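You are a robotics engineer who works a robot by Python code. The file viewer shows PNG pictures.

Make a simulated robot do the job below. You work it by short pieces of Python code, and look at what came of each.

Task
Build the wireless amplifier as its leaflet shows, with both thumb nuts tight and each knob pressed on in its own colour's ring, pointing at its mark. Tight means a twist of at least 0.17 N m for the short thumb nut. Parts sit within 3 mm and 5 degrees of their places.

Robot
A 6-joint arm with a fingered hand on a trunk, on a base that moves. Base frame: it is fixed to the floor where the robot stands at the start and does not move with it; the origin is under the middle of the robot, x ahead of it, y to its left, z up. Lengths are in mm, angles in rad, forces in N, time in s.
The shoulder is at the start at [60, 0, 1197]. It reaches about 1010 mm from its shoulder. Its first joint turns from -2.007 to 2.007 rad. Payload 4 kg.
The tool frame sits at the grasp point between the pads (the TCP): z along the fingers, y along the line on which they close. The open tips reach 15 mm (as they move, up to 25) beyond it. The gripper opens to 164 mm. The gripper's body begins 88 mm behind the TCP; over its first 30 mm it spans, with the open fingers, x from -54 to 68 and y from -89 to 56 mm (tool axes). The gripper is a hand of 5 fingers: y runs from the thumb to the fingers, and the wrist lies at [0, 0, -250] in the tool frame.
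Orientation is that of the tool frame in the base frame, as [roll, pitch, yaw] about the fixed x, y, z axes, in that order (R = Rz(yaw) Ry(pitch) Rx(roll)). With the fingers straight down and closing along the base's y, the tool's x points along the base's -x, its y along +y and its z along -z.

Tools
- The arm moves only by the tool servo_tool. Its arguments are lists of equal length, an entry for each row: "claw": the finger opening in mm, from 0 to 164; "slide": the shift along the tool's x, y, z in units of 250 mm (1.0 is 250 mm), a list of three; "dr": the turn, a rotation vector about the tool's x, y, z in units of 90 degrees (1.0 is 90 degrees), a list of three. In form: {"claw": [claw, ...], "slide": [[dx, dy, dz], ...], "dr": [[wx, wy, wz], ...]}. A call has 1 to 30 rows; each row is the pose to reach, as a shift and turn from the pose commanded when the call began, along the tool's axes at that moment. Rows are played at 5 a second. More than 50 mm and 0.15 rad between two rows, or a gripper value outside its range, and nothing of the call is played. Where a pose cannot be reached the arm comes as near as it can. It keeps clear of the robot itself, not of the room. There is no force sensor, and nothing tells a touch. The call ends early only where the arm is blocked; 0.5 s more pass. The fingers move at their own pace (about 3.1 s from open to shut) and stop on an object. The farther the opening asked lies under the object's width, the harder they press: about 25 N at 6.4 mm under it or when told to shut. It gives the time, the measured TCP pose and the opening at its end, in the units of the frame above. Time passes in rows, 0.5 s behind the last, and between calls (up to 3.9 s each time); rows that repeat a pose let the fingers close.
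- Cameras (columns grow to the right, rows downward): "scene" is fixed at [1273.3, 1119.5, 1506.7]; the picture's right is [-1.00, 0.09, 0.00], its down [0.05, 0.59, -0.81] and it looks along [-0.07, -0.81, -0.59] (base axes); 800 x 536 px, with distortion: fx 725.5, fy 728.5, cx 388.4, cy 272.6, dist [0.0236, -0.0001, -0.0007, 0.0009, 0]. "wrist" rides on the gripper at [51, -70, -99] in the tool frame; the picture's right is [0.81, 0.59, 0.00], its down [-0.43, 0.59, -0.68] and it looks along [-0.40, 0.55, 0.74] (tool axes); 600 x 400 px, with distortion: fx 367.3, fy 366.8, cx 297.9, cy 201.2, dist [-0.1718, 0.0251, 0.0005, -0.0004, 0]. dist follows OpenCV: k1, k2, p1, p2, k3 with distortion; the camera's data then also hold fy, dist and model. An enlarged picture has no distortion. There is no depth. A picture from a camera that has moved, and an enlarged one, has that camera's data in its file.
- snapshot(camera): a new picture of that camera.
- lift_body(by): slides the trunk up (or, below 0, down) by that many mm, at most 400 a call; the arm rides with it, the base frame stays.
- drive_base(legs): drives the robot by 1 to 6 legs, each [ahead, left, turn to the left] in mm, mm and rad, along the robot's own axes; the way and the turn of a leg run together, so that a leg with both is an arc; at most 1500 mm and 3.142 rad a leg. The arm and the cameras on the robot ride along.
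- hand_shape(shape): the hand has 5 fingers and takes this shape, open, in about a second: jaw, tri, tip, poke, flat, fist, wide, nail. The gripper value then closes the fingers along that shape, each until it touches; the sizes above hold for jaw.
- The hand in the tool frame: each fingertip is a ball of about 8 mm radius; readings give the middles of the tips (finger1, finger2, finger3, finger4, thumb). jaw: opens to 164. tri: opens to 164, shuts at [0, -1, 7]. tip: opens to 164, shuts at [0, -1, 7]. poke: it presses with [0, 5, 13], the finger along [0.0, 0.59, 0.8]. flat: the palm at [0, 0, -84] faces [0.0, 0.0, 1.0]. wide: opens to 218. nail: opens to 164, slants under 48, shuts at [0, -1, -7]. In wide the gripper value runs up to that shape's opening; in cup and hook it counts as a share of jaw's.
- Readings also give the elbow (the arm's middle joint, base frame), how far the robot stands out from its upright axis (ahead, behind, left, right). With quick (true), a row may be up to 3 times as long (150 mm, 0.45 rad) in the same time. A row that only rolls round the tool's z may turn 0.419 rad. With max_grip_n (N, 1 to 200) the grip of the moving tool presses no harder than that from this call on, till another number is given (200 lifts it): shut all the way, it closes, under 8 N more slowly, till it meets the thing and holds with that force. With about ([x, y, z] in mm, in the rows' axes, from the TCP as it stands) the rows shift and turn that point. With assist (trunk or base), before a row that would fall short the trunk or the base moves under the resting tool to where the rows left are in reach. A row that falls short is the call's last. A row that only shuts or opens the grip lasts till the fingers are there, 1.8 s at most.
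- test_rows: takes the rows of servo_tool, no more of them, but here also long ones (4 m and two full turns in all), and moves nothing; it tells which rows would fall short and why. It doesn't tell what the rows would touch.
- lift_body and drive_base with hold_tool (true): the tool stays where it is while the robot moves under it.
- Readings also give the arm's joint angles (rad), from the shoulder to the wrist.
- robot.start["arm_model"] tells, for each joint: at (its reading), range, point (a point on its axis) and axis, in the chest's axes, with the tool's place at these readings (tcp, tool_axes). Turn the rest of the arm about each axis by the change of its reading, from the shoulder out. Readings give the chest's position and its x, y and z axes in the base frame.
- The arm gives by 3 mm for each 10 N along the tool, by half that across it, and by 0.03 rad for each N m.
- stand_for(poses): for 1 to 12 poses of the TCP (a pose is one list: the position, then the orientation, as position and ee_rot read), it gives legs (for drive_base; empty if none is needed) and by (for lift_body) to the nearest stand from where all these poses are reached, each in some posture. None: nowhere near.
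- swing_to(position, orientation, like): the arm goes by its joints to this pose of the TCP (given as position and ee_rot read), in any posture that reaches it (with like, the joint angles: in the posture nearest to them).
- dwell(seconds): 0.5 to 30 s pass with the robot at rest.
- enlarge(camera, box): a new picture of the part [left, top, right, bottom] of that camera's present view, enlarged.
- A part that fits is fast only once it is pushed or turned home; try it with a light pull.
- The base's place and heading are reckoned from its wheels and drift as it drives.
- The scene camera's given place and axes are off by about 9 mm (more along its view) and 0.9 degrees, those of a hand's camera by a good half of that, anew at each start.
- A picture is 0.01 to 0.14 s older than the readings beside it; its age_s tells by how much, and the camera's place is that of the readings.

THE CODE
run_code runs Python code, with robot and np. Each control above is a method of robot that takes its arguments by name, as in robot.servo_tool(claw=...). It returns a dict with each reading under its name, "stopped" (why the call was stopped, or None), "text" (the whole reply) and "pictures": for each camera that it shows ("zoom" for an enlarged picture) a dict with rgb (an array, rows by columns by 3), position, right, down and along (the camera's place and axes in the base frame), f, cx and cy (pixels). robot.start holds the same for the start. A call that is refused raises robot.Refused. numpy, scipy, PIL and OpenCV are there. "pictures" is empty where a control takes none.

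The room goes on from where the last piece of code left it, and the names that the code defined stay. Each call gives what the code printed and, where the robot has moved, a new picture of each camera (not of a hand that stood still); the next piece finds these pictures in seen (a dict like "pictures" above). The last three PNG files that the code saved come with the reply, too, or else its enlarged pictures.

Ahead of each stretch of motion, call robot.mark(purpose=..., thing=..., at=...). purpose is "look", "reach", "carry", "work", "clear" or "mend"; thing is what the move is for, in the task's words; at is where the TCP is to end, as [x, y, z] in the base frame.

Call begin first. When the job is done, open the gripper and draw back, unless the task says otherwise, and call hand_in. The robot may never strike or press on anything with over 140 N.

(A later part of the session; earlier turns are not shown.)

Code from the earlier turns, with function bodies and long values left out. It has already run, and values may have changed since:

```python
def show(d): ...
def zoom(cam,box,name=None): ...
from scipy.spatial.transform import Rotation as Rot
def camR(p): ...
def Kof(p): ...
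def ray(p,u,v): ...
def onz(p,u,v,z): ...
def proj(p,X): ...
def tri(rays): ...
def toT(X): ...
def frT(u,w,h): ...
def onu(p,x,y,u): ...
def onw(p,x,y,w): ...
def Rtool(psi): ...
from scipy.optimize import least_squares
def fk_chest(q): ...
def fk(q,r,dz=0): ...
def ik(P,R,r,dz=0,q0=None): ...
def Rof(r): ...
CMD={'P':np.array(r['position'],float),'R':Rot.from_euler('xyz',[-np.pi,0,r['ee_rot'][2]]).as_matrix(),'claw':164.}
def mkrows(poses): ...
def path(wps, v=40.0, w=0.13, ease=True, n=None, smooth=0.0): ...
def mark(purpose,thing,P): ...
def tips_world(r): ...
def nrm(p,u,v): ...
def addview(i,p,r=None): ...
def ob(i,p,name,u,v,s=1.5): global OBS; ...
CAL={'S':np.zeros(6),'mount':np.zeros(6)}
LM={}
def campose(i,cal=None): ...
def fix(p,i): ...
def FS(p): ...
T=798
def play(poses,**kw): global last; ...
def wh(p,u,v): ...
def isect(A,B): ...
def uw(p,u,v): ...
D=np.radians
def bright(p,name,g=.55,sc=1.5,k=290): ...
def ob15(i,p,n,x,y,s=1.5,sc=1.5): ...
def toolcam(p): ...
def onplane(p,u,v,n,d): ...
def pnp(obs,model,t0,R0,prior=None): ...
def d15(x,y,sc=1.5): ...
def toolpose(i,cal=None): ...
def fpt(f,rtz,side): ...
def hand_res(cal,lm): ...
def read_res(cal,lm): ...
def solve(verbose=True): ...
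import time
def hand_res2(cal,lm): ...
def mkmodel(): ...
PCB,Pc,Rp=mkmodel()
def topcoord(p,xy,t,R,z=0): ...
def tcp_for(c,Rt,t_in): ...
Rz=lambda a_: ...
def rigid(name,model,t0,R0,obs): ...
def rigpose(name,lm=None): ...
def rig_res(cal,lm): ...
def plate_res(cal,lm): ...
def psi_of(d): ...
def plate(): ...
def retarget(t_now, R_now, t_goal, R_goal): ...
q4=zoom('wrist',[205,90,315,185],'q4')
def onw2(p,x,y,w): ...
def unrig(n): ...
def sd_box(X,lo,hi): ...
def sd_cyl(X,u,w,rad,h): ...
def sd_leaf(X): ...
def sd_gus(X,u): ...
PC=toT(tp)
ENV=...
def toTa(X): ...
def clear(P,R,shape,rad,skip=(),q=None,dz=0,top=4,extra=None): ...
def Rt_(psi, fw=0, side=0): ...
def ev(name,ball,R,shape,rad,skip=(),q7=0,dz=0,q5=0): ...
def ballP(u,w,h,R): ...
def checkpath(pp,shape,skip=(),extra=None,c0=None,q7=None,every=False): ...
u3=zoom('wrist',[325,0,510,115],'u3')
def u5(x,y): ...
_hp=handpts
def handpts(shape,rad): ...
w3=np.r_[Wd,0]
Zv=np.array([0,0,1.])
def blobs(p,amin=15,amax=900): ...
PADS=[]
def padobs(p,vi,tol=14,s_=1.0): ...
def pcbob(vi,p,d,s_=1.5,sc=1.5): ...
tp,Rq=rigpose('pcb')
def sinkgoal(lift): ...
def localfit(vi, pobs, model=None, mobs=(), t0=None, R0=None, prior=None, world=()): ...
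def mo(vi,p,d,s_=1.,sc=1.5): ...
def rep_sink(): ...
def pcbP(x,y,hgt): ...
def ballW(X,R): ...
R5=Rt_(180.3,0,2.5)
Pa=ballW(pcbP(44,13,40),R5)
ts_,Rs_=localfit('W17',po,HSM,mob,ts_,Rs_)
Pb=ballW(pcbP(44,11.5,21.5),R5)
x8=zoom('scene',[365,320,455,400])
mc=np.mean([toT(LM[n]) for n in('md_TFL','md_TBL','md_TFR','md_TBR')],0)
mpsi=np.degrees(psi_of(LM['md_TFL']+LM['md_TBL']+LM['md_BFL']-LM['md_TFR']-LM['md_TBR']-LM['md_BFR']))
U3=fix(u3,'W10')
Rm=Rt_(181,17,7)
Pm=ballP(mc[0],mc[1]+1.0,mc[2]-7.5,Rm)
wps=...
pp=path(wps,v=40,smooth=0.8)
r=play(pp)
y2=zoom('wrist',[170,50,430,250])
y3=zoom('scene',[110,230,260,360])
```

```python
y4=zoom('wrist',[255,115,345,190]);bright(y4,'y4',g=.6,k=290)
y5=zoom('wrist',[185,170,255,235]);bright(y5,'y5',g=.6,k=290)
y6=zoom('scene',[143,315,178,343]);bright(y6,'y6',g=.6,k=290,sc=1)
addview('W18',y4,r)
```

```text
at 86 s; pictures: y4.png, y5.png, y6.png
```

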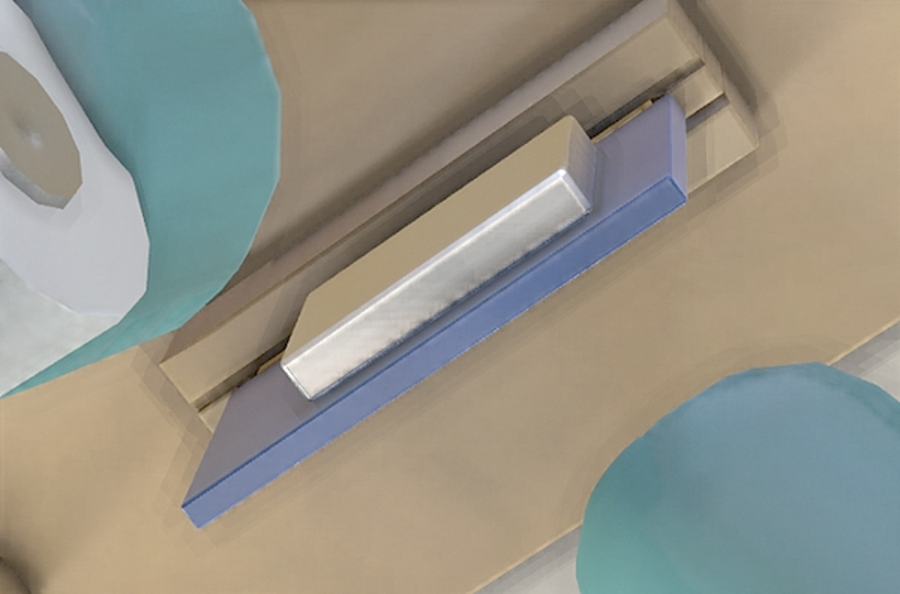

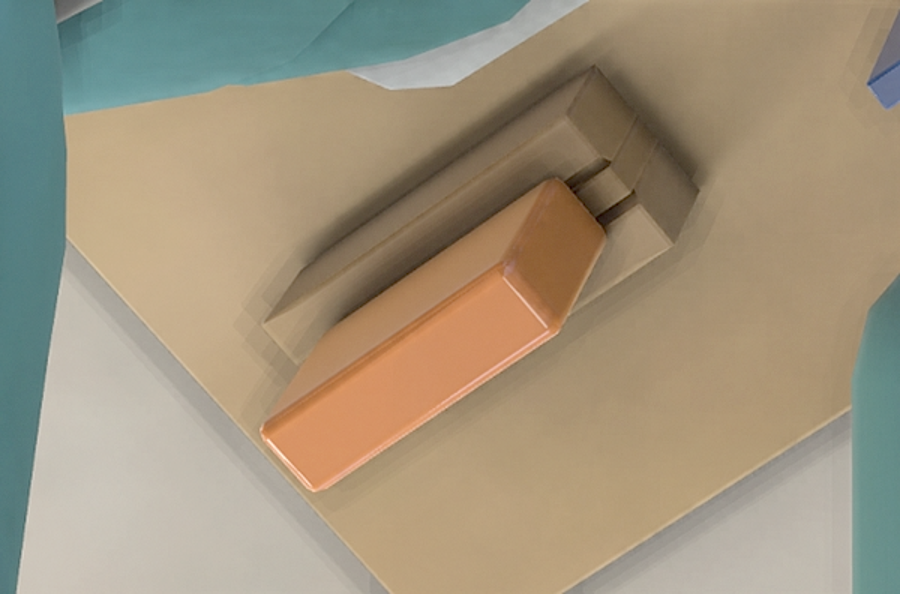

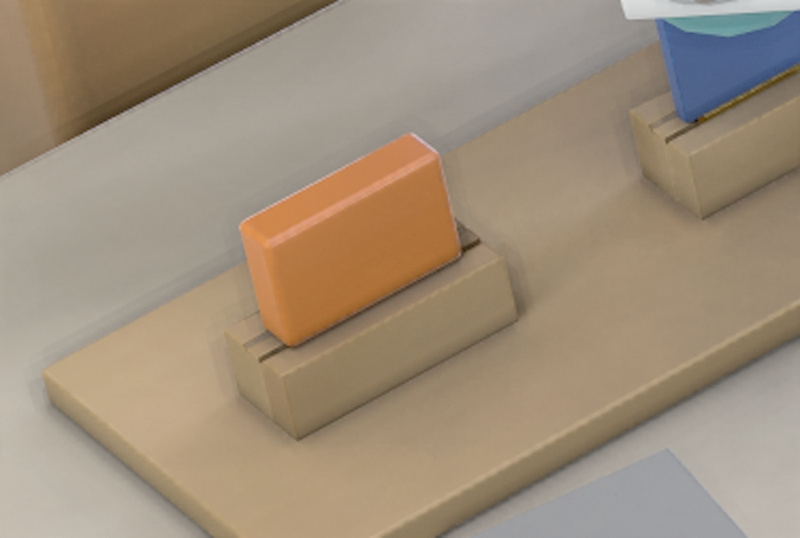

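```python
for n,xy in dict(md_TBR=(671,174),md_TFR=(687,200),md_TBL=(181,506),md_TFL=(199,529),sh_TR=(563,170),sh_TL=(281,364)).items(): ob15('W18',y4,n,*xy,s=2)
ob15('W10',u3,'sh_TR',199,515,2);ob15('W10',u3,'sh_TL',389,390,2)
for n,xy in dict(fu_TBR=(505,262),fu_TFR=(559,331),fu_TBL=(259,431),fu_TFL=(316,494),fu_BFR=(609,234)).items(): ob15('W18',y5,n,*xy,s=3)
for n,xy in dict(fu_TBL=(238,222),fu_TFL=(269,247),fu_TFR=(440,152),fu_TBR=(413,132),fu_BFR=(462,257)).items(): ob('S',y6,n,*xy,2.5)
t0=time.time();s=solve();print(time.time()-t0)
for n in LM:
    if n[:3] in('sh_','md_','fu_'): print(n,toT(LM[n]))
print('tool',toT(toolpose('W18')[0]),'cmd',toT(CMD['P']))
Y4=fix(y4,'W18');wsh=toT(LM['sh_TR'])[1]
print('shield bottom',onw2(Y4,*d15(570,115),wsh),'gold',onw2(Y4,*d15(653,101),toT(LM['md_TBR'])[1]),onw2(Y4,*d15(257,371),toT(LM['md_TBL'])[1]))
Y6=FS(y6);print('block',onw2(Y6,285,377,437.5),onw2(Y6,299,440,437.5),onw2(Y6,690,153,438.5),onw2(Y6,703,218,438.5))
```

```text
cost 70.29233587488682 n 636
S [19.676  9.943 -8.493] [  8.76  -39.44  -30.744]
mount [ 2.974  2.549 -4.906] [-2.494  6.757 -3.622]
W9 [-0.502  0.629  0.035] [0.169 0.479 1.296]
W10 [-0.67  -0.355 -0.425] [-0.801  0.379 -0.079]
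W12 [ 0.378 -0.86   0.438] [ 0.704  0.607 -0.698]
W18 [-0.224 -0.095 -0.342] [-0.04   1.175  1.894]
8.711325407028198
fu_TBR [563.095 444.079  26.498]
fu_TFR [563.092 439.301  26.796]
md_BFL [537.4   441.569  14.308]
md_BFR [503.757 441.853  14.374]
md_TBL [537.319 443.417  34.994]
md_TBR [503.56  443.996  35.002]
md_TFL [537.311 441.745  35.018]
md_TFR [503.606 442.322  35.054]
fu_BFR [563.113 439.45   13.895]
fu_TBL [581.553 443.936  26.616]
fu_TFL [581.475 438.993  26.432]
sh_TL [528.275 446.486  32.081]
sh_TR [508.637 446.784  32.052]
tool [522.497 443.052  61.209] cmd [524.422 446.196  58.518]
shield bottom [508.496 446.784  19.784] gold [504.456 443.996  16.152] [534.857 443.417  14.896]
block [583.502 437.5    12.707] [583.63  437.5     5.038] [538.863 438.5    12.807] [538.95  438.5     4.784]
at 86 s; pictures: none, as the robot has not moved
```

```python
OFF=CMD['P']-toolpose('W18')[0]
Pm=ballP(520.4,443.4,26.8,Rm);Pc_=CMD['P'].copy()
mark('reach','wireless module',Pm)
pp=[(Pc_*(1-k)+Pm*k,Rm,c_) for k,c_ in((.25,24),(.6,24),(.88,20),(1,16))]+[(Pm,Rm,0.)]*2
r=play(pp,max_grip_n=5);print(r['fingertips'])
mark('carry','wireless module',frT(PC[0]-20,PC[1]+14,42))
r=play([(Pm+z*Zv,Rm,0.) for z in(2,6,11,17,22)]);print(r['fingertips'])
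y2=zoom('wrist',[200,90,400,250]);bright(y2,'y2',g=.6,k=290)
y3=zoom('scene',[140,265,240,345]);bright(y3,'y3',g=.7,k=290)
```

```text
t 88.3 cmd [523.178 444.513  30.753] meas-cmd [-1.419 -3.745  2.447] drot [-0.004  0.003  0.002] width 1.2 chest z 1211.5 q7 -2.496 {}
[[105.3, -33.9, -3.8], [6.9, 8.1, 8.0], [-7.0, 8.3, 6.3], [-107.5, -35.3, -6.2], [0.8, -9.3, 7.2]]
t 89.8 cmd [523.178 444.513  52.753] meas-cmd [-2.885 -2.658  2.647] drot [-0.004  0.003  0.002] width 1.9 chest z 1211.5 q7 -2.519 {}
[[95.1, -31.0, 2.3], [5.6, 8.0, 7.3], [-7.0, 8.3, 6.3], [-94.6, -30.0, 2.0], [0.8, -9.3, 7.2]]
at 90 s; pictures: scene, wrist, y2.png, y3.png
```

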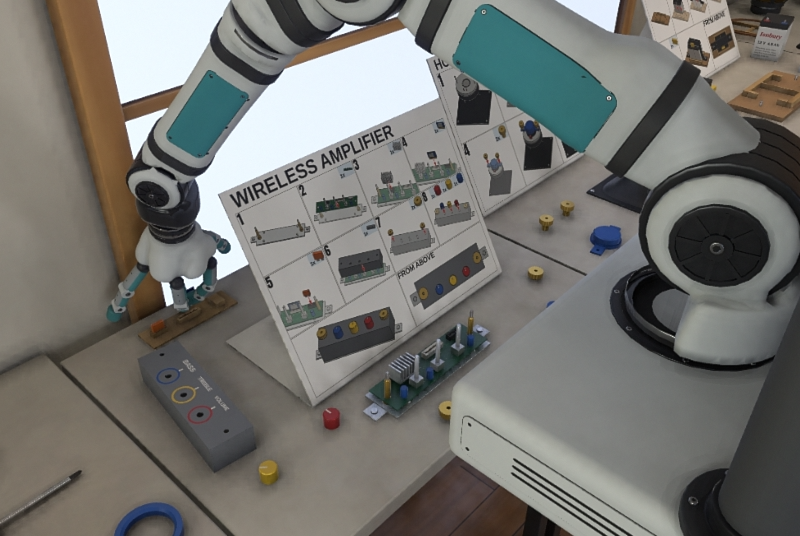

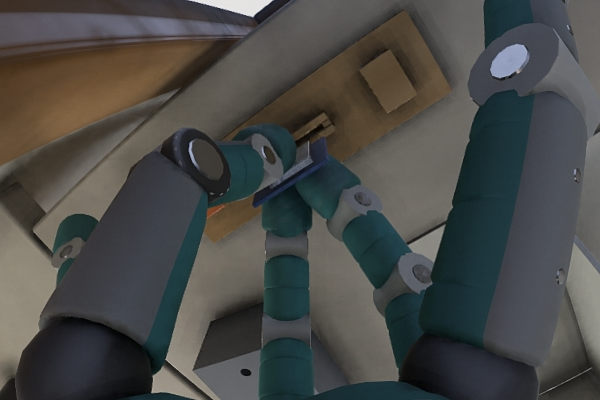

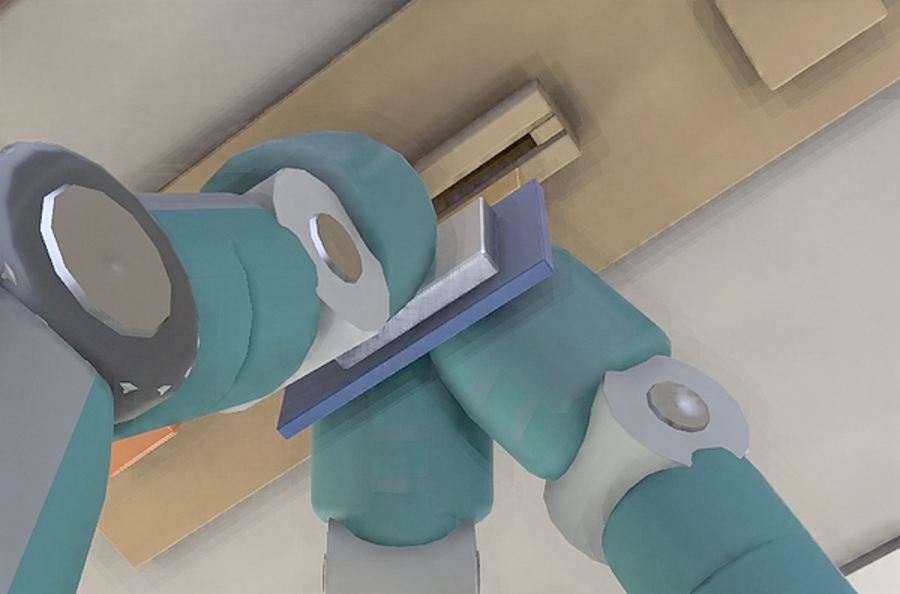

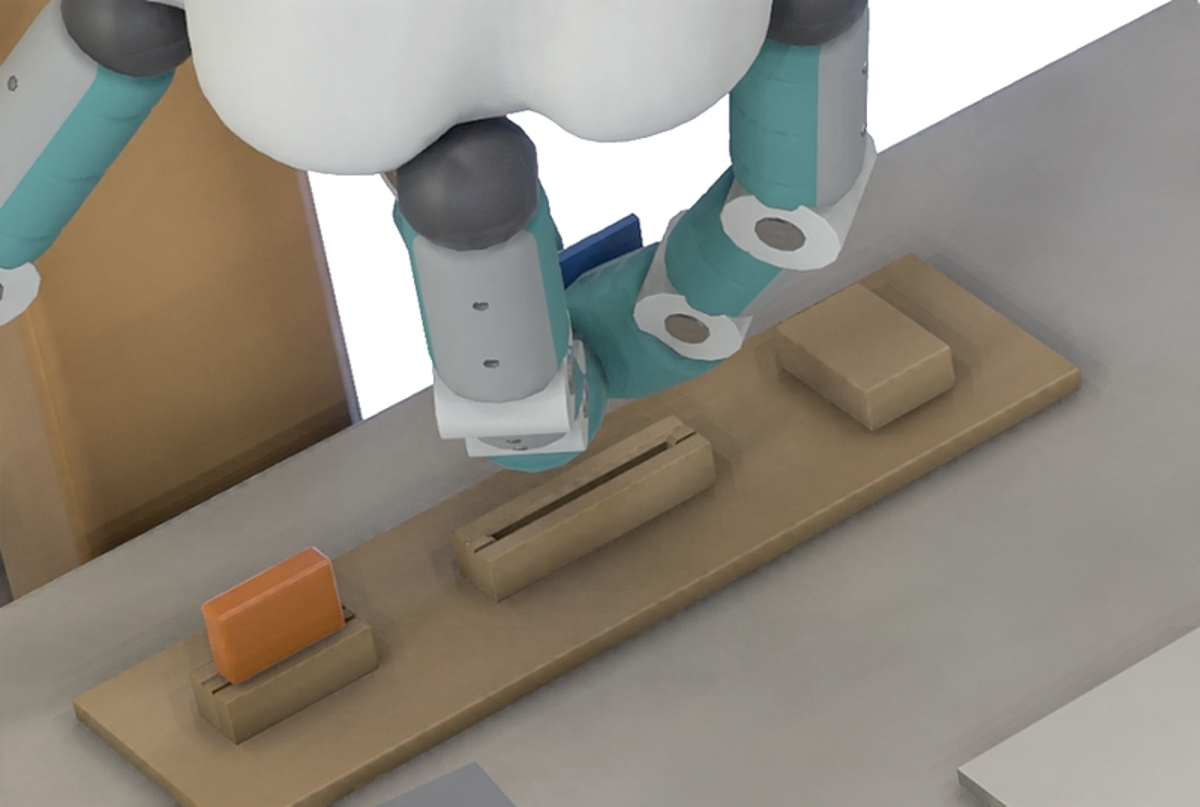

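```python
MD={'TFL':(16.87,-.85,0),'TBL':(16.87,.85,0),'TFR':(-16.87,-.85,0),'TBR':(-16.87,.85,0),'BFL':(16.87,-.85,20.7),'BBL':(16.87,.85,20.7),'BFR':(-16.87,-.85,20.7),
'sTL':(11.85,-3.7,2.95),'sTR':(-7.85,-3.7,2.95),'sBL':(11.95,-3.7,15.2),'sBR':(-7.85,-3.7,15.2)}
MD={k:np.array(v,float) for k,v in MD.items()}
Y2=toolcam(y2)
om=[(Y2,n,d15(*xy)) for n,xy in dict(TFL=(543,261),TBL=(554,274),TFR=(277,429),TBR=(285,440),BFL=(535,180),sTL=(485,251),sBL=(481,197)).items()]
tm,Rm_,res=pnp(om,MD,np.array([0,0,-1.]),np.eye(3));print(tm,np.degrees(Rot.from_matrix(Rm_).as_rotvec()),res.round(1))
n_=Rm_[:,1];X=onplane(Y2,*d15(518,168),n_,n_@tm-.8);print('gold corner',Rm_.T@(X-tm))
print('tips on card',(np.array(r['fingertips'])-tm)@Rm_)
```

```text
[ 1.338 -0.929 -1.7  ] [-8.565 -5.199 -0.247] [ 0.7 -0.6 -0.2 -0.7 -1.  -0.2  0.5 -0.3 -0.7 -2.2 -0.6  0.9  1.4  3. ]
gold corner [14.969 -0.8   25.985]
tips on card [[ 93.664 -29.294  -8.973]
 [  5.082   7.54    9.809]
 [ -7.556   7.846  10.002]
 [-95.28  -30.357   7.944]
 [  0.25   -9.606   7.566]]
at 90 s; pictures: none, as the robot has not moved
```

```python
MD.update(gL=np.array([15,0,26.5]),gR=np.array([-15,0,26.5]))
ENV.pop('mod_r');ENV['modblock']=lambda X:sd_box(X,[501.5,438.5,0],[539,447.5,13])
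print([PCB[n] for n in('p_sFL','p_sBL','p_sFR','p_sBR')])
def modgoal(lift): return pcbP(-20.2,14.2,7.5+0.8+20.7+lift)
Rm_g=Rot.from_rotvec([D(-5),D(-5.2),0]).as_matrix()
Rn=Rq@Rm_g.T;OFF=frT(2.0,3.6,-2.3)-frT(0,0,0)
Pn=modgoal(15)-Rn@tm+OFF;print(toT(Pn))
wps=[(Pm+150*Zv-16*w3,Rt_(176,17,7),0),(frT(518,392,292),Rt_(155,14,5),0),(frT(480,300,330),Rt_(115,6,2),0),(frT(400,190,290),Rt_(62),0),(frT(335,128,165),Rt_(14,-3,-3),0),(Pn+40*Zv,Rn,0),(Pn,Rn,0)]
pp=path(wps,v=44,w=0.143,smooth=0.8)
held=np.array([[*(Rm_@np.array([x,0,z])+tm),2] for x in(-17,17) for z in(0,27)])
CMD['claw']=3;checkpath([(P,R,3) for P,R,c_ in pp],'tri2',extra=held,every=True);CMD['claw']=0
```

```text
[array([-1.179,  9.355, -7.735]), array([-1.355, 18.839, -7.486]), array([-39.47 ,   9.868,  -6.991]), array([-39.119,  19.008,  -7.379])]
[327.768 124.851  53.455]
0 [521. 439.  70.] 3 [-0.26  0.97  0.    1.44 -0.41  0.52 -2.52] 0.0 (14.8, 'wall', 'cam')
1 [521. 435. 102.] 3 [-0.26  0.9   0.    1.48 -0.39  0.55 -2.52] 0.0 (20.1, 'wall', 'cam')
2 [521. 430. 144.] 3 [-0.27  0.81  0.    1.52 -0.36  0.6  -2.52] 0.0 (19.7, 'bar', 'cam')
3 [521. 422. 186.] 3 [-0.27  0.72  0.    1.55 -0.33  0.65 -2.52] 0.0 (21.8, 'leaflet', 'palm')
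4 [519. 410. 227.] 3 [-0.26  0.63  0.    1.57 -0.28  0.72 -2.44] 0.0 (25.1, 'leaflet', '20')
5 [517. 397. 267.] 3 [-0.26  0.55  0.    1.59 -0.23  0.79 -2.36] 0.0 (31.4, 'leaflet', '20')
6 [513. 382. 294.] 3 [-0.25  0.48  0.    1.62 -0.19  0.84 -2.26] 0.0 (32.2, 'bar', '42')
7 [506. 364. 304.] 3 [-0.24  0.44  0.    1.66 -0.17  0.88 -2.15] 0.0 (29.4, 'leaflet', '12s')
8 [498. 346. 312.] 3 [-0.23  0.39  0.    1.7  -0.15  0.9  -2.04] 0.0 (23.0, 'leaflet', 'held')
9 [491. 328. 319.] 3 [-0.22  0.35  0.    1.74 -0.12  0.93 -1.94] 0.0 (23.0, 'leaflet', 'held')
10 [483. 309. 327.] 3 [-0.2   0.3   0.    1.78 -0.09  0.95 -1.84] 0.0 (36.3, 'leaflet', 'held')
11 [474. 292. 329.] 3 [-0.18  0.26  0.    1.83 -0.07  0.96 -1.73] 0.0 (39.3, 'leaflet', 'held')
12 [463. 275. 325.] 3 [-0.17  0.23  0.    1.88 -0.06  0.96 -1.61] 0.0 (41.3, 'leaflet', 'held')
13 [451. 259. 319.] 3 [-0.14  0.2   0.    1.93 -0.05  0.95 -1.5 ] 0.0 (44.3, 'leaflet', '42ss')
14 [439. 242. 313.] 3 [-0.12  0.17  0.    1.99 -0.04  0.94 -1.39] 0.0 (35.4, 'leaflet', '42ss')
15 [427. 226. 307.] 3 [-0.09  0.14  0.    2.04 -0.03  0.93 -1.29] 0.0 (30.5, 'leaflet', '42s')
16 [415. 209. 301.] 3 [-0.06  0.12  0.    2.09 -0.02  0.92 -1.18] 0.0 (37.5, 'leaflet', '42s')
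17 [403. 193. 294.] 3 [-0.03  0.09  0.    2.14 -0.01  0.9  -1.09] 0.0 (45.2, 'leaflet', '42')
18 [392. 180. 279.] 3 [ 0.    0.09  0.    2.18  0.    0.87 -0.99] 0.0 (56.7, 'leaflet', '42')
19 [381. 170. 259.] 3 [ 0.03  0.11  0.    2.22  0.01  0.83 -0.89] 0.0 (66.6, 'leaflet', '42')
20 [370. 160. 238.] 3 [ 0.06  0.13  0.    2.26  0.02  0.78 -0.79] 0.0 (77.2, 'leaflet', '42')
21 [359. 149. 218.] 3 [ 0.1   0.16  0.    2.29  0.04  0.73 -0.69] 0.0 (88.7, 'leaflet', '42')
22 [349. 139. 197.] 3 [ 0.14  0.2   0.    2.32  0.05  0.67 -0.61] 0.0 (92.9, 'leaflet', '30')
23 [338. 129. 175.] 3 [ 0.17  0.24  0.    2.34  0.07  0.62 -0.52] 0.0 (89.8, 'shY', 'held')
24 [331. 124. 143.] 3 [ 0.21  0.33  0.    2.34  0.1   0.55 -0.44] 0.0 (58.6, 'shY', 'held')
25 [327. 122. 102.] 3 [ 0.23  0.46  0.    2.31  0.14  0.48 -0.38] 0.0 (26.3, 'postR', '42ss')
26 [326. 121.  71.] 3 [ 0.23  0.55  0.    2.29  0.17  0.41 -0.39] 0.0 (-1.7, 'postR', '42ss')
27 [326. 121.  56.] 3 [ 0.23  0.6   0.    2.28  0.19  0.38 -0.41] 0.0 (-4.8, 'shB', '12ss')
rows 28 worst [((-4.8, 'shB', '12ss'), 27), ((-1.7, 'postR', '42ss'), 26), ((14.8, 'wall', 'cam'), 0)] end q [ 0.23  0.6   0.    2.28  0.19  0.38 -0.41]
at 90 s; pictures: none, as the robot has not moved
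```

```python
def handpts(shape,rad):
    if shape!='tri2': return _hp(shape,rad)
    a1,l1=_hp('tri',rad);a2,l2=_hp('jaw',90)
    k=[i for i,l in enumerate(l2) if l[0] in '14']
    return np.vstack([a1,a2[k]]),l1+[l2[i]+'s' for i in k]
CMD['claw']=3;checkpath([(P,R,3) for P,R,c_ in pp],'tri2',extra=held);CMD['claw']=0
print(clear(Pn-OFF-15*Zv,Rn,'tri2',9.5,top=6))
mark('carry','wireless module',Pn)
r=play(pp,max_grip_n=14);print(r['fingertips'],r['joint angles'])
y2=zoom('wrist',[200,90,400,250]);bright(y2,'y2',g=.7,k=290)
y3=zoom('scene',[395,305,475,375]);bright(y3,'y3',g=.7,k=290)
y4=zoom('wrist',[300,10,500,160]);bright(y4,'y4',g=.7,k=290)
```

```text
rows 28 worst [((6.9, 'shB', '12s'), 27), ((10.7, 'postR', '42s'), 26), ((14.8, 'wall', 'cam'), 0)] end q [ 0.23  0.6   0.    2.28  0.19  0.38 -0.41]
[(1.3, 'shB', '11s'), (2.2, 'postR', '41s'), (4.2, 'socket', '32'), (7.5, 'shR', 'T1'), (8.3, 'postL', '12'), (8.6, 'sink', '12s')]
t 95.9 cmd [327.768 124.851  53.455] meas-cmd [-2.217 -4.621  3.245] drot [ 0.006 -0.004 -0.001] width 0.6 chest z 1212.0 q7 -0.393 {}
[[90.0, -28.5, 5.4], [5.1, 6.9, 7.7], [-6.9, 6.7, 6.9], [-89.1, -29.1, 4.8], [0.8, -9.3, 7.2]] [0.234, 0.593, 0.0, 2.278, 0.173, 0.386, -0.393]
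at 96 s; pictures: scene, wrist, y2.png, y3.png, y4.png
```

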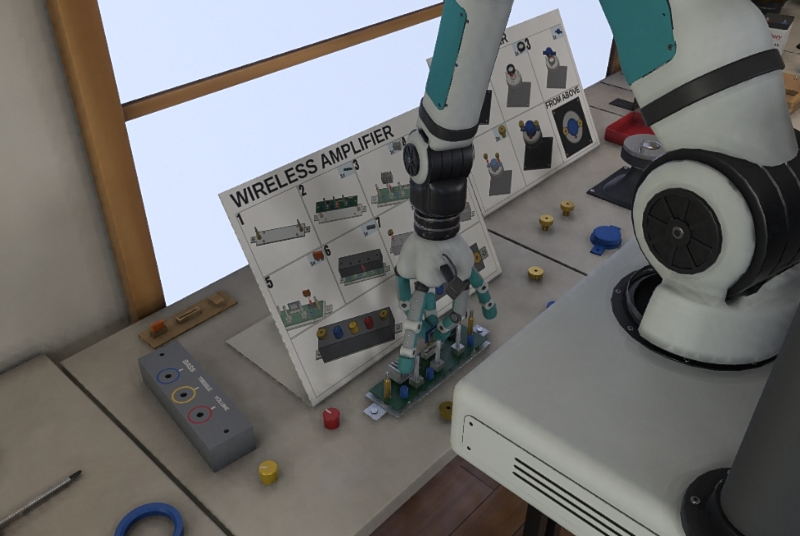

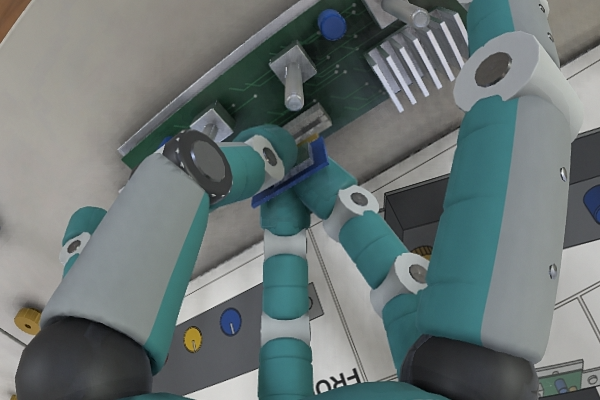

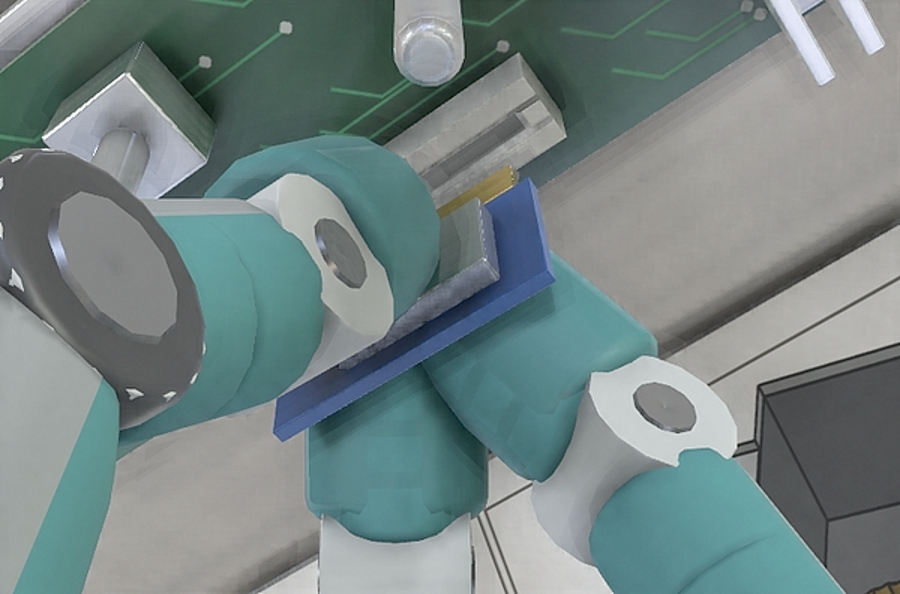

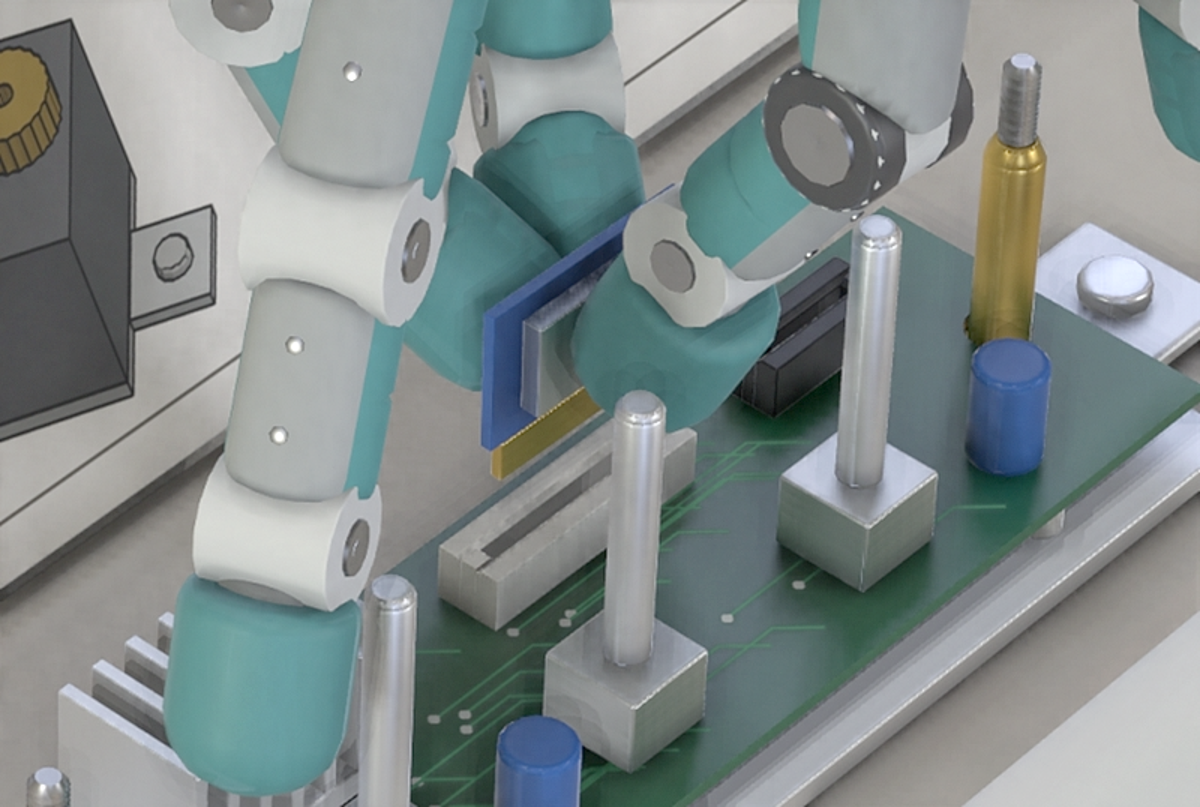

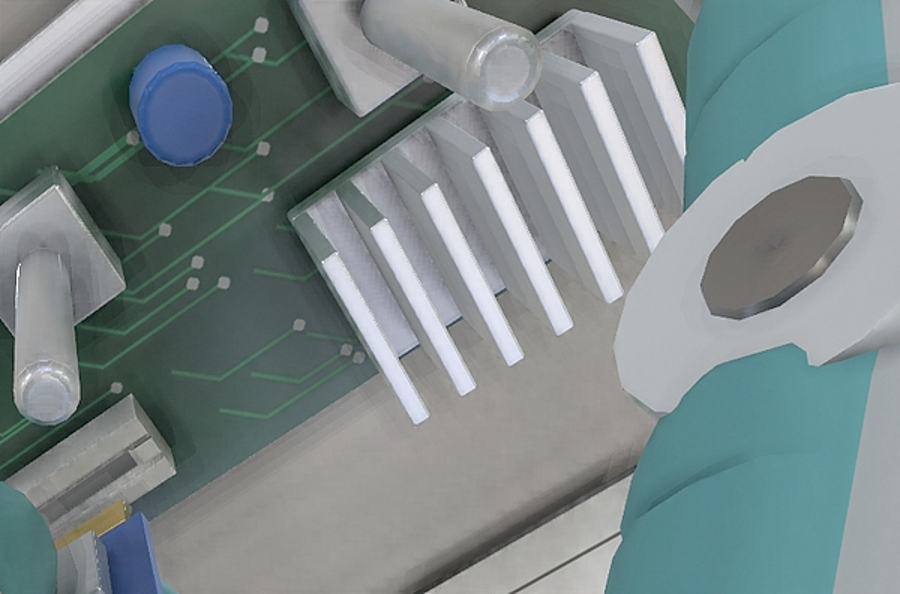

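```python
TP,RQ=rigpose('pcb');TP=TP.copy()
def padobs(p,vi,tol=14,s_=1.0,amin=15):
    Bl=np.array([b[:2] for b in blobs(p,amin)]);pr=proj(fix(p,vi),np.array(PADS)@RQ.T+TP)
    best=None
    for b in Bl:
        for q_ in pr:
            sh=b-q_
            if np.linalg.norm(sh)>tol*2.5: continue
            dd=np.linalg.norm(pr[:,None]+sh-Bl[None],axis=2);sc=(dd.min(1)<4.5).sum()-np.linalg.norm(sh)/100
            if best is None or sc>best[0]: best=(sc,sh,dd)
    sc,sh,dd=best;print('pads',vi,round(sc),'of',len(Bl),'shift',sh)
    return [(vi,'a%d'%k,nrm(p,*Bl[dd[k].argmin()]),s_/p['f']) for k in range(len(PADS)) if dd[k].min()<4.5]
def localfit2(vi,pobs,model,mobs,t0,R0,prior=None):
    # the board's pose, the hand camera's pose and a held part's pose, from both cameras
    global TP,RQ
    cS=campose('S');tp0,Rq0=rigpose('pcb')
    def un(x):
        cal=dict(CAL);cal[vi]=x[:6]
        return cal,tp0+x[6:9],Rot.from_rotvec(x[9:12]).as_matrix()@Rq0,x[12:15],Rot.from_rotvec(x[15:18]).as_matrix()@R0
    def f(x):
        cal,tp_,Rq_,t,R=un(x);cw=campose(vi,cal);res=[x[:6]/np.array([.8,.8,.8,.003,.003,.003]),x[6:12]/np.array([.6,.6,.15,.002,.002,.006])]
        for ob_,M,t_,R_ in((pobs,PCB,tp_,Rq_),(mobs,model,t,R)):
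            for i,n,xy,s_ in ob_:
                c_=cS if i=='S' else cw;X=c_[1].T@(R_@M[n]+t_-c_[0]);res.append((X[:2]/X[2]-xy)/s_)
        if prior is not None: res.append(prior(t,R,cal))
        return np.concatenate(res)
    x0=np.r_[np.zeros(12),t0,0,0,0]
    s=least_squares(f,x0,x_scale=np.tile([1,1,1,.002,.002,.002],3),loss='soft_l1',f_scale=2.);cal,TP,RQ,t,R=un(s.x);CAL[vi]=s.x[:6]
    print('view',s.x[:3],s.x[3:6]*1000,'pcb shift',toT(TP)-toT(tp0),np.degrees(s.x[9:12]))
    print('res pcb',s.fun[12:12+2*len(pobs)].round(1));print('res part',s.fun[12+2*len(pobs):].round(1))
    C=np.linalg.inv(s.jac.T@s.jac);print('sigma part',np.sqrt(np.diag(C))[12:15],np.degrees(np.sqrt(np.diag(C))[15:]))
    tt,Rt=toolpose(vi);print('in hand',Rt.T@(t-tt),np.degrees(Rot.from_matrix(Rt.T@R).as_rotvec()),'off',toT(CMD['P'])-toT(tt))
    print('part in pcb',RQ.T@(t-TP),np.degrees(Rot.from_matrix(RQ.T@R).as_rotvec()))
    return t,R
def pcbP(x,y,hgt): return TP+RQ@np.array([x,y,-hgt])
addview('W19',y2,r)
y5=zoom('wrist',[170,40,380,180])
po=padobs(y4,'W19')+padobs(y5,'W19')+padobs(y3,'S')+mo('W19',y2,dict(p_shY=(430,57),p_sBL=(566,137)))+mo('S',y3,dict(p_shB=(393,590),p_shY=(641,404),p_shR=(879,231),p_sBL=(439,545),p_sFL=(498,578),p_sFR=(696,433)))
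mob=mo('W19',y2,dict(TFL=(546,266),TBL=(556,280),TFR=(273,432),TBR=(281,442),BFL=(528,178),sTL=(487,255),sBL=(477,197),gL=(513,166)),1.5)+mo('S',y3,dict(TFL=(494,319),TBL=(484,312),BFL=(492,450),BBL=(482,443),TBR=(673,184),sTL=(535,333),sBL=(534,418)),1.2)
MD['gL']=np.array([15,-.8,26.]);
tt,Rt=toolpose('W19')
tM,RM_=localfit2('W19',po,MD,[m for m in mob if m[1]!='gL'],tt+Rt@tm,Rt@Rm_)
n_=RM_[:,1];print('gold',RM_.T@(onplane(FS(y3),*d15(501,480),n_,n_@tM-.8)-tM),RM_.T@(onplane(fix(y2,'W19'),*d15(513,166),n_,n_@tM-.8)-tM))
print('edge ends',[RQ.T@(RM_@np.array([x,0,26.5])+tM-TP) for x in(15,-15)])
for nm,xy in dict(slotLF=(602,186),slotLB=(586,172),slotRF=(408,369),slotRB=(392,357)).items(): print(nm,topcoord(fix(q4,'W9'),d15(*xy),*rigpose('pcb'),z=-7.5))
for nm,xy in dict(FL=(583,130),BL=(653,188),FR=(344,363),BR=(411,413)).items(): print(nm,topcoord(fix(q4,'W9'),d15(*xy),*rigpose('pcb'),z=-7.5))
```

```text
pads W19 12 of 14 shift [0.493 1.321]
pads W19 11 of 12 shift [0.584 1.509]
pads S 8 of 17 shift [-0.691 -0.143]
view [-0.148  0.546  0.875] [-0.744  0.166  1.795] pcb shift [ 0.016  0.167 -0.044] [-0.114 -0.043 -0.073]
res pcb [-0.1  0.3  0.2  0.1 -0.  -0.  -0.1 -0.   0.   0.1  0.   0.  -0.  -0.   0.   0.   0.2 -0.2 -0.3  0.  -0.1  0.1  0.4 -0.4 -0.   0.1 -0.2  0.1 -0.1  0.2 -0.1
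  0.1 -0.2  0.2 -0.2  0.2 -0.1  0.1 -0.4  0.1 -0.2 -0.4 -0.2 -0.6  0.7 -0.5  0.  -0.4  0.  -0.3  0.2 -0.4  0.1 -0.5 -0.  -0.1  0.2 -0.3  0.2 -0.4 -1.3  3.2
 -2.1 -1.7 -0.5 -0.2 -2.3 -1.3  0.5 -0.9 -1.5 -2.  -0.4  0.8 -1.   2.5  0.  -0.1]
res part [ 1.2  0.8  0.7  0.2 -0.  -0.6  0.8 -0.3  0.6 -0.   0.3  1.5  1.7  2.9  0.6  1.7  0.4  1.9  0.   0.9 -0.2  1.1  0.7  0.   3.3 -0.7  2.3 -5. ]
sigma part [0.102 0.34  0.34 ] [0.588 0.458 0.421]
in hand [ 1.223 -0.549 -1.924] [-5.515 -6.169  2.102] off [ 2.721  4.05  -2.911]
part in pcb [-21.027  14.046 -44.802] [ 0.039 -1.256  1.877]
gold [15.078 -0.8   26.479] [15.216 -0.8   26.062]
edge ends [array([ -6.619,  14.51 , -17.98 ]), array([-36.596,  13.527, -18.638])]
slotLF [-4.632 14.99  -7.5  ]
slotLB [-4.584 12.805 -7.5  ]
slotRF [-34.973  15.001  -7.5  ]
slotRB [-34.963  12.828  -7.5  ]
FL [-1.4    9.516 -7.5  ]
BL [-1.279 18.773 -7.5  ]
FR [-39.081   9.666  -7.5  ]
BR [-39.175  18.839  -7.5  ]
at 96 s; pictures: 171_zoom.png
```

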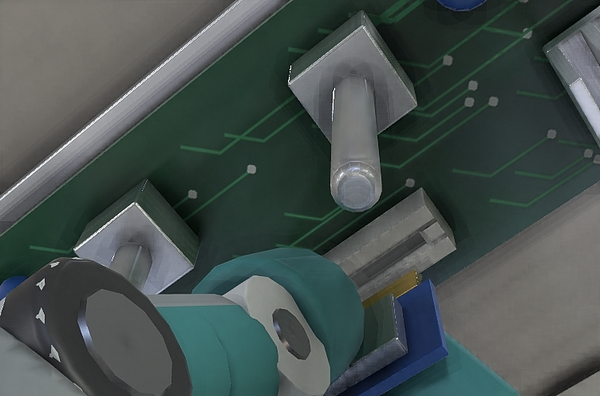

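```python
def edgegoal(hgt): return pcbP(-20.15,14.1,hgt+26.5)
P1,R1=retarget(tM,RM_,edgegoal(9.0),RQ)
r=play([(P1+6*Zv,R1,0),(P1+2*Zv,R1,0),(P1,R1,0)]);print(r['fingertips'],r['joint angles'])
y2=zoom('wrist',[240,100,360,210]);bright(y2,'y2',g=.7,k=290)
y3=zoom('scene',[410,325,460,365]);bright(y3,'y3',g=.7,k=290)
y4=zoom('wrist',[230,20,430,170])
```

```text
t 96.9 cmd [328.89  124.863  44.194] meas-cmd [-2.133 -4.443  2.106] drot [0.002 0.002 0.002] width 0.6 chest z 1212.0 q7 -0.497 {}
[[90.0, -28.5, 5.4], [5.1, 6.9, 7.7], [-6.9, 6.7, 6.9], [-89.1, -29.1, 4.8], [0.8, -9.3, 7.2]] [0.244, 0.623, 0.0, 2.265, 0.237, 0.375, -0.497]
at 97 s; pictures: scene, wrist, y2.png, y3.png
```

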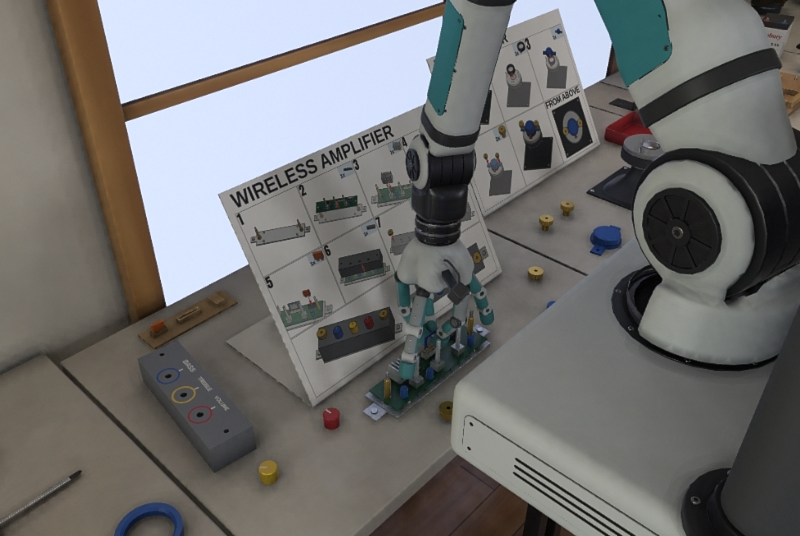

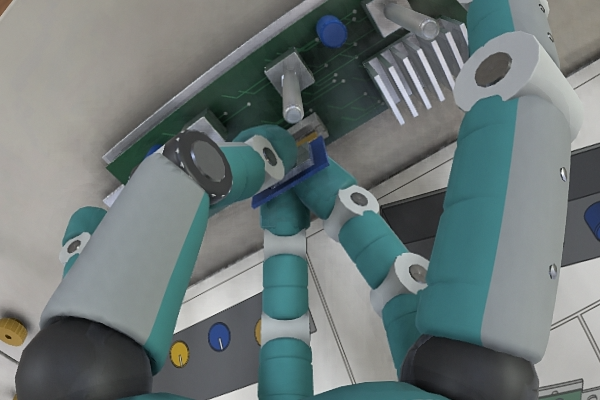

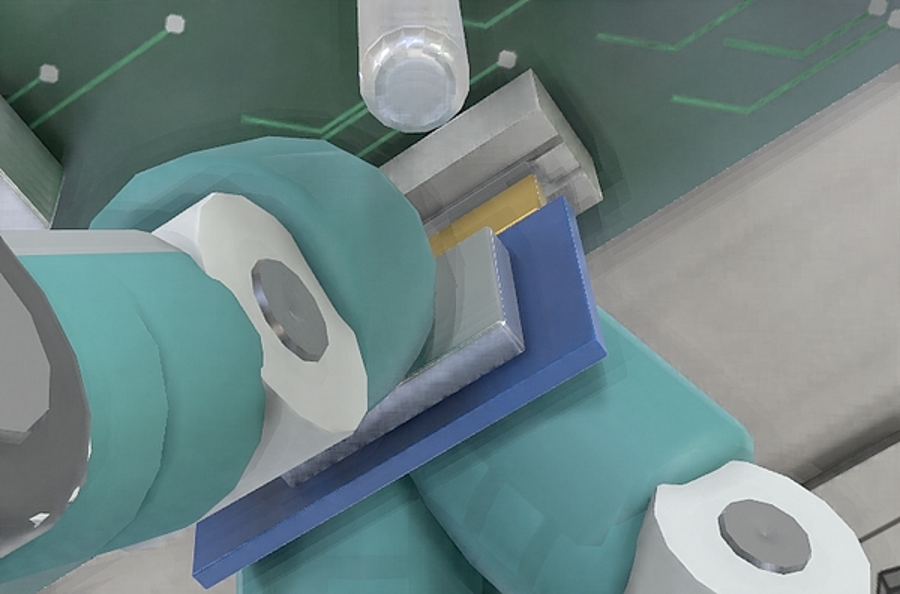

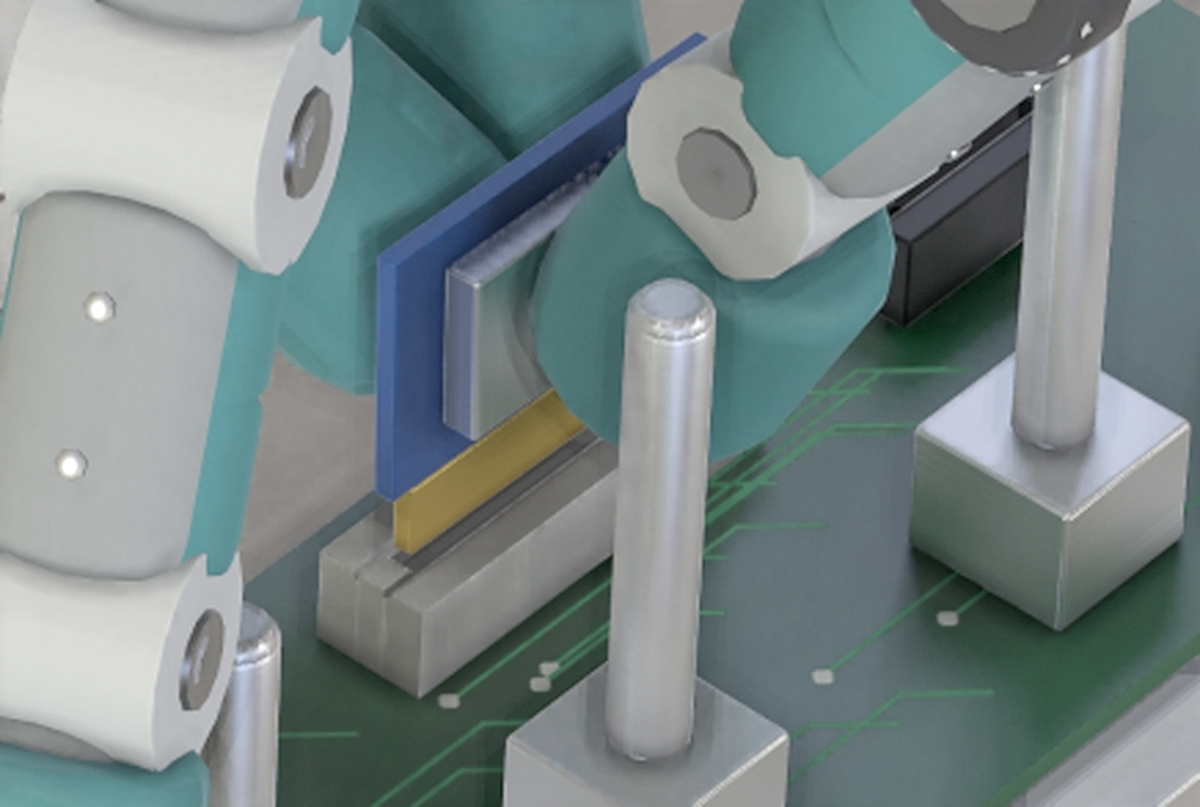

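```python
addview('W20',y2,r)
MD.update(gFL=np.array([15,-.8,26.4]),gBL=np.array([15,.8,26.4]))
po=padobs(y4,'W20')+mo('W20',y2,dict(p_shY=(413,88),p_sBL=(603,199),p_sFL=(557,131)),2)+mo('S',y3,dict(p_shY=(671,298),p_sBL=(319,551),p_sFL=(422,612)),1.5)
S_=FS(y3)
for xy in[(449,701),(549,667),(541,684),(823,676),(947,619)]:
    X=topcoord(S_,d15(*xy),TP,RQ);k=np.linalg.norm(np.array(PADS)-X,axis=1).argmin();print(X-PADS[k]);po+=mo('S',y3,{'a%d'%k:xy},1.)
mob=mo('W20',y2,dict(TFL=(594,336),TBL=(608,355),TFR=(192,576),TBR=(205,591),BFL=(563,196),gFL=(531,175)),1.5)+mo('S',y3,dict(TFL=(395,266),TBL=(378,256),BFL=(392,502),BBL=(375,492),TBR=(697,32),TFR=(711,41),gFL=(411,555),gBL=(394,545)),1.5)
tM,RM_=localfit2('W20',po,MD,mob,edgegoal(9),RQ)
print('edge ends',[RQ.T@(RM_@np.array([x,0,26.4])+tM-TP) for x in(15,-15)])
S_=FS(y3)
for nm,xy in dict(BL=(319,551),FL=(422,612),FLbot=(419,698),BLbot=(317,635),slotF=(385,595),slotB=(353,577),endF=(408,570)).items(): print(nm,topcoord(S_,d15(*xy),TP,RQ,z=0 if 'bot' in nm else -7.5))
```

```text
pads W20 13 of 16 shift [0.631 5.825]
[ 0.035 -0.055 -0.   ]
[-1.058  0.332 -0.   ]
[-0.197  0.013  0.   ]
[-0.015 -0.013  0.   ]
[ 0.138 -0.058 -0.   ]
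view [-0.296  0.725 -0.359] [ 1.571 -0.74  -1.539] pcb shift [-0.064  0.164 -0.008] [ 0.048  0.033 -0.143]
res pcb [ 0.   0.1  0.3  0.   0.3  0.1 -0.   0.2  0.2  0.3  0.3  0.3  0.2  0.3  0.3  0.4  0.2  0.2 -0.5  0.6 -0.4  0.3 -0.6  0.3  1.6 -0.5  0.  -0.4 -0.4  0.3 -5.5
 -8.2  1.   0.2  0.3  0.1 -0.5  0.4  0.4 -0.9 -3.5  6.  -0.5  0.5  0.5 -0.5  1.1 -1.3]
res part [ 0.1  0.8 -0.4  0.2  0.2 -0.6  0.9 -0.7 -1.3 -0.5  0.4 -0.4  0.2  0.6 -0.6  0.4  0.8 -0.1  0.2 -0.3 -1.2 -0.   0.9  0.4 -0.2 -1.2 -0.3 -1.1]
sigma part [0.071 0.267 0.246] [0.322 0.253 0.273]
in hand [ 0.798  0.052 -1.6  ] [-2.653 -5.854  2.078] off [ 2.304  3.395 -2.692]
part in pcb [-19.781  15.168 -34.954] [ 2.424  0.54  -0.002]
edge ends [array([-4.532, 14.054, -8.72 ]), array([-34.531,  14.049,  -8.437])]
BL [-1.332 18.874 -7.5  ]
FL [-1.503  9.521 -7.5  ]
FLbot [-1.106  9.137 -0.   ]
BLbot [-1.104 18.584 -0.   ]
slotF [-1.059 12.536 -7.5  ]
slotB [-0.931 15.375 -7.5  ]
endF [-4.113 13.079 -7.5  ]
at 97 s; pictures: none, as the robot has not moved
```

```python
def edgegoal(hgt): return pcbP(-20.0,13.95,hgt+26.4)
P1,R1=retarget(tM,RM_,edgegoal(8.6),RQ)
mark('work','wireless module',P1-11*Zv)
r=play([(P1-z*Zv,R1,0) for z in(0,0.5,1.5,3,4.5,5.5)]);print(r['fingertips'],r['joint angles'])
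y2=zoom('wrist',[240,100,360,210]);bright(y2,'y2',g=.7,k=290)
y3=zoom('scene',[410,325,460,365]);bright(y3,'y3',g=.7,k=290)
y4=zoom('wrist',[230,20,430,170])
```

```text
t 98.6 cmd [328.624 123.829  38.866] meas-cmd [-2.309 -4.391  5.334] drot [ 0.004 -0.001  0.   ] width 1.0 chest z 1212.0 q7 -0.545 {}
[[90.0, -28.5, 5.4], [5.1, 6.9, 7.7], [-7.1, 7.1, 6.3], [-89.1, -29.1, 4.8], [0.8, -9.3, 7.2]] [0.244, 0.618, 0.0, 2.297, 0.279, 0.309, -0.545]
at 99 s; pictures: scene, wrist, y2.png, y3.png
```

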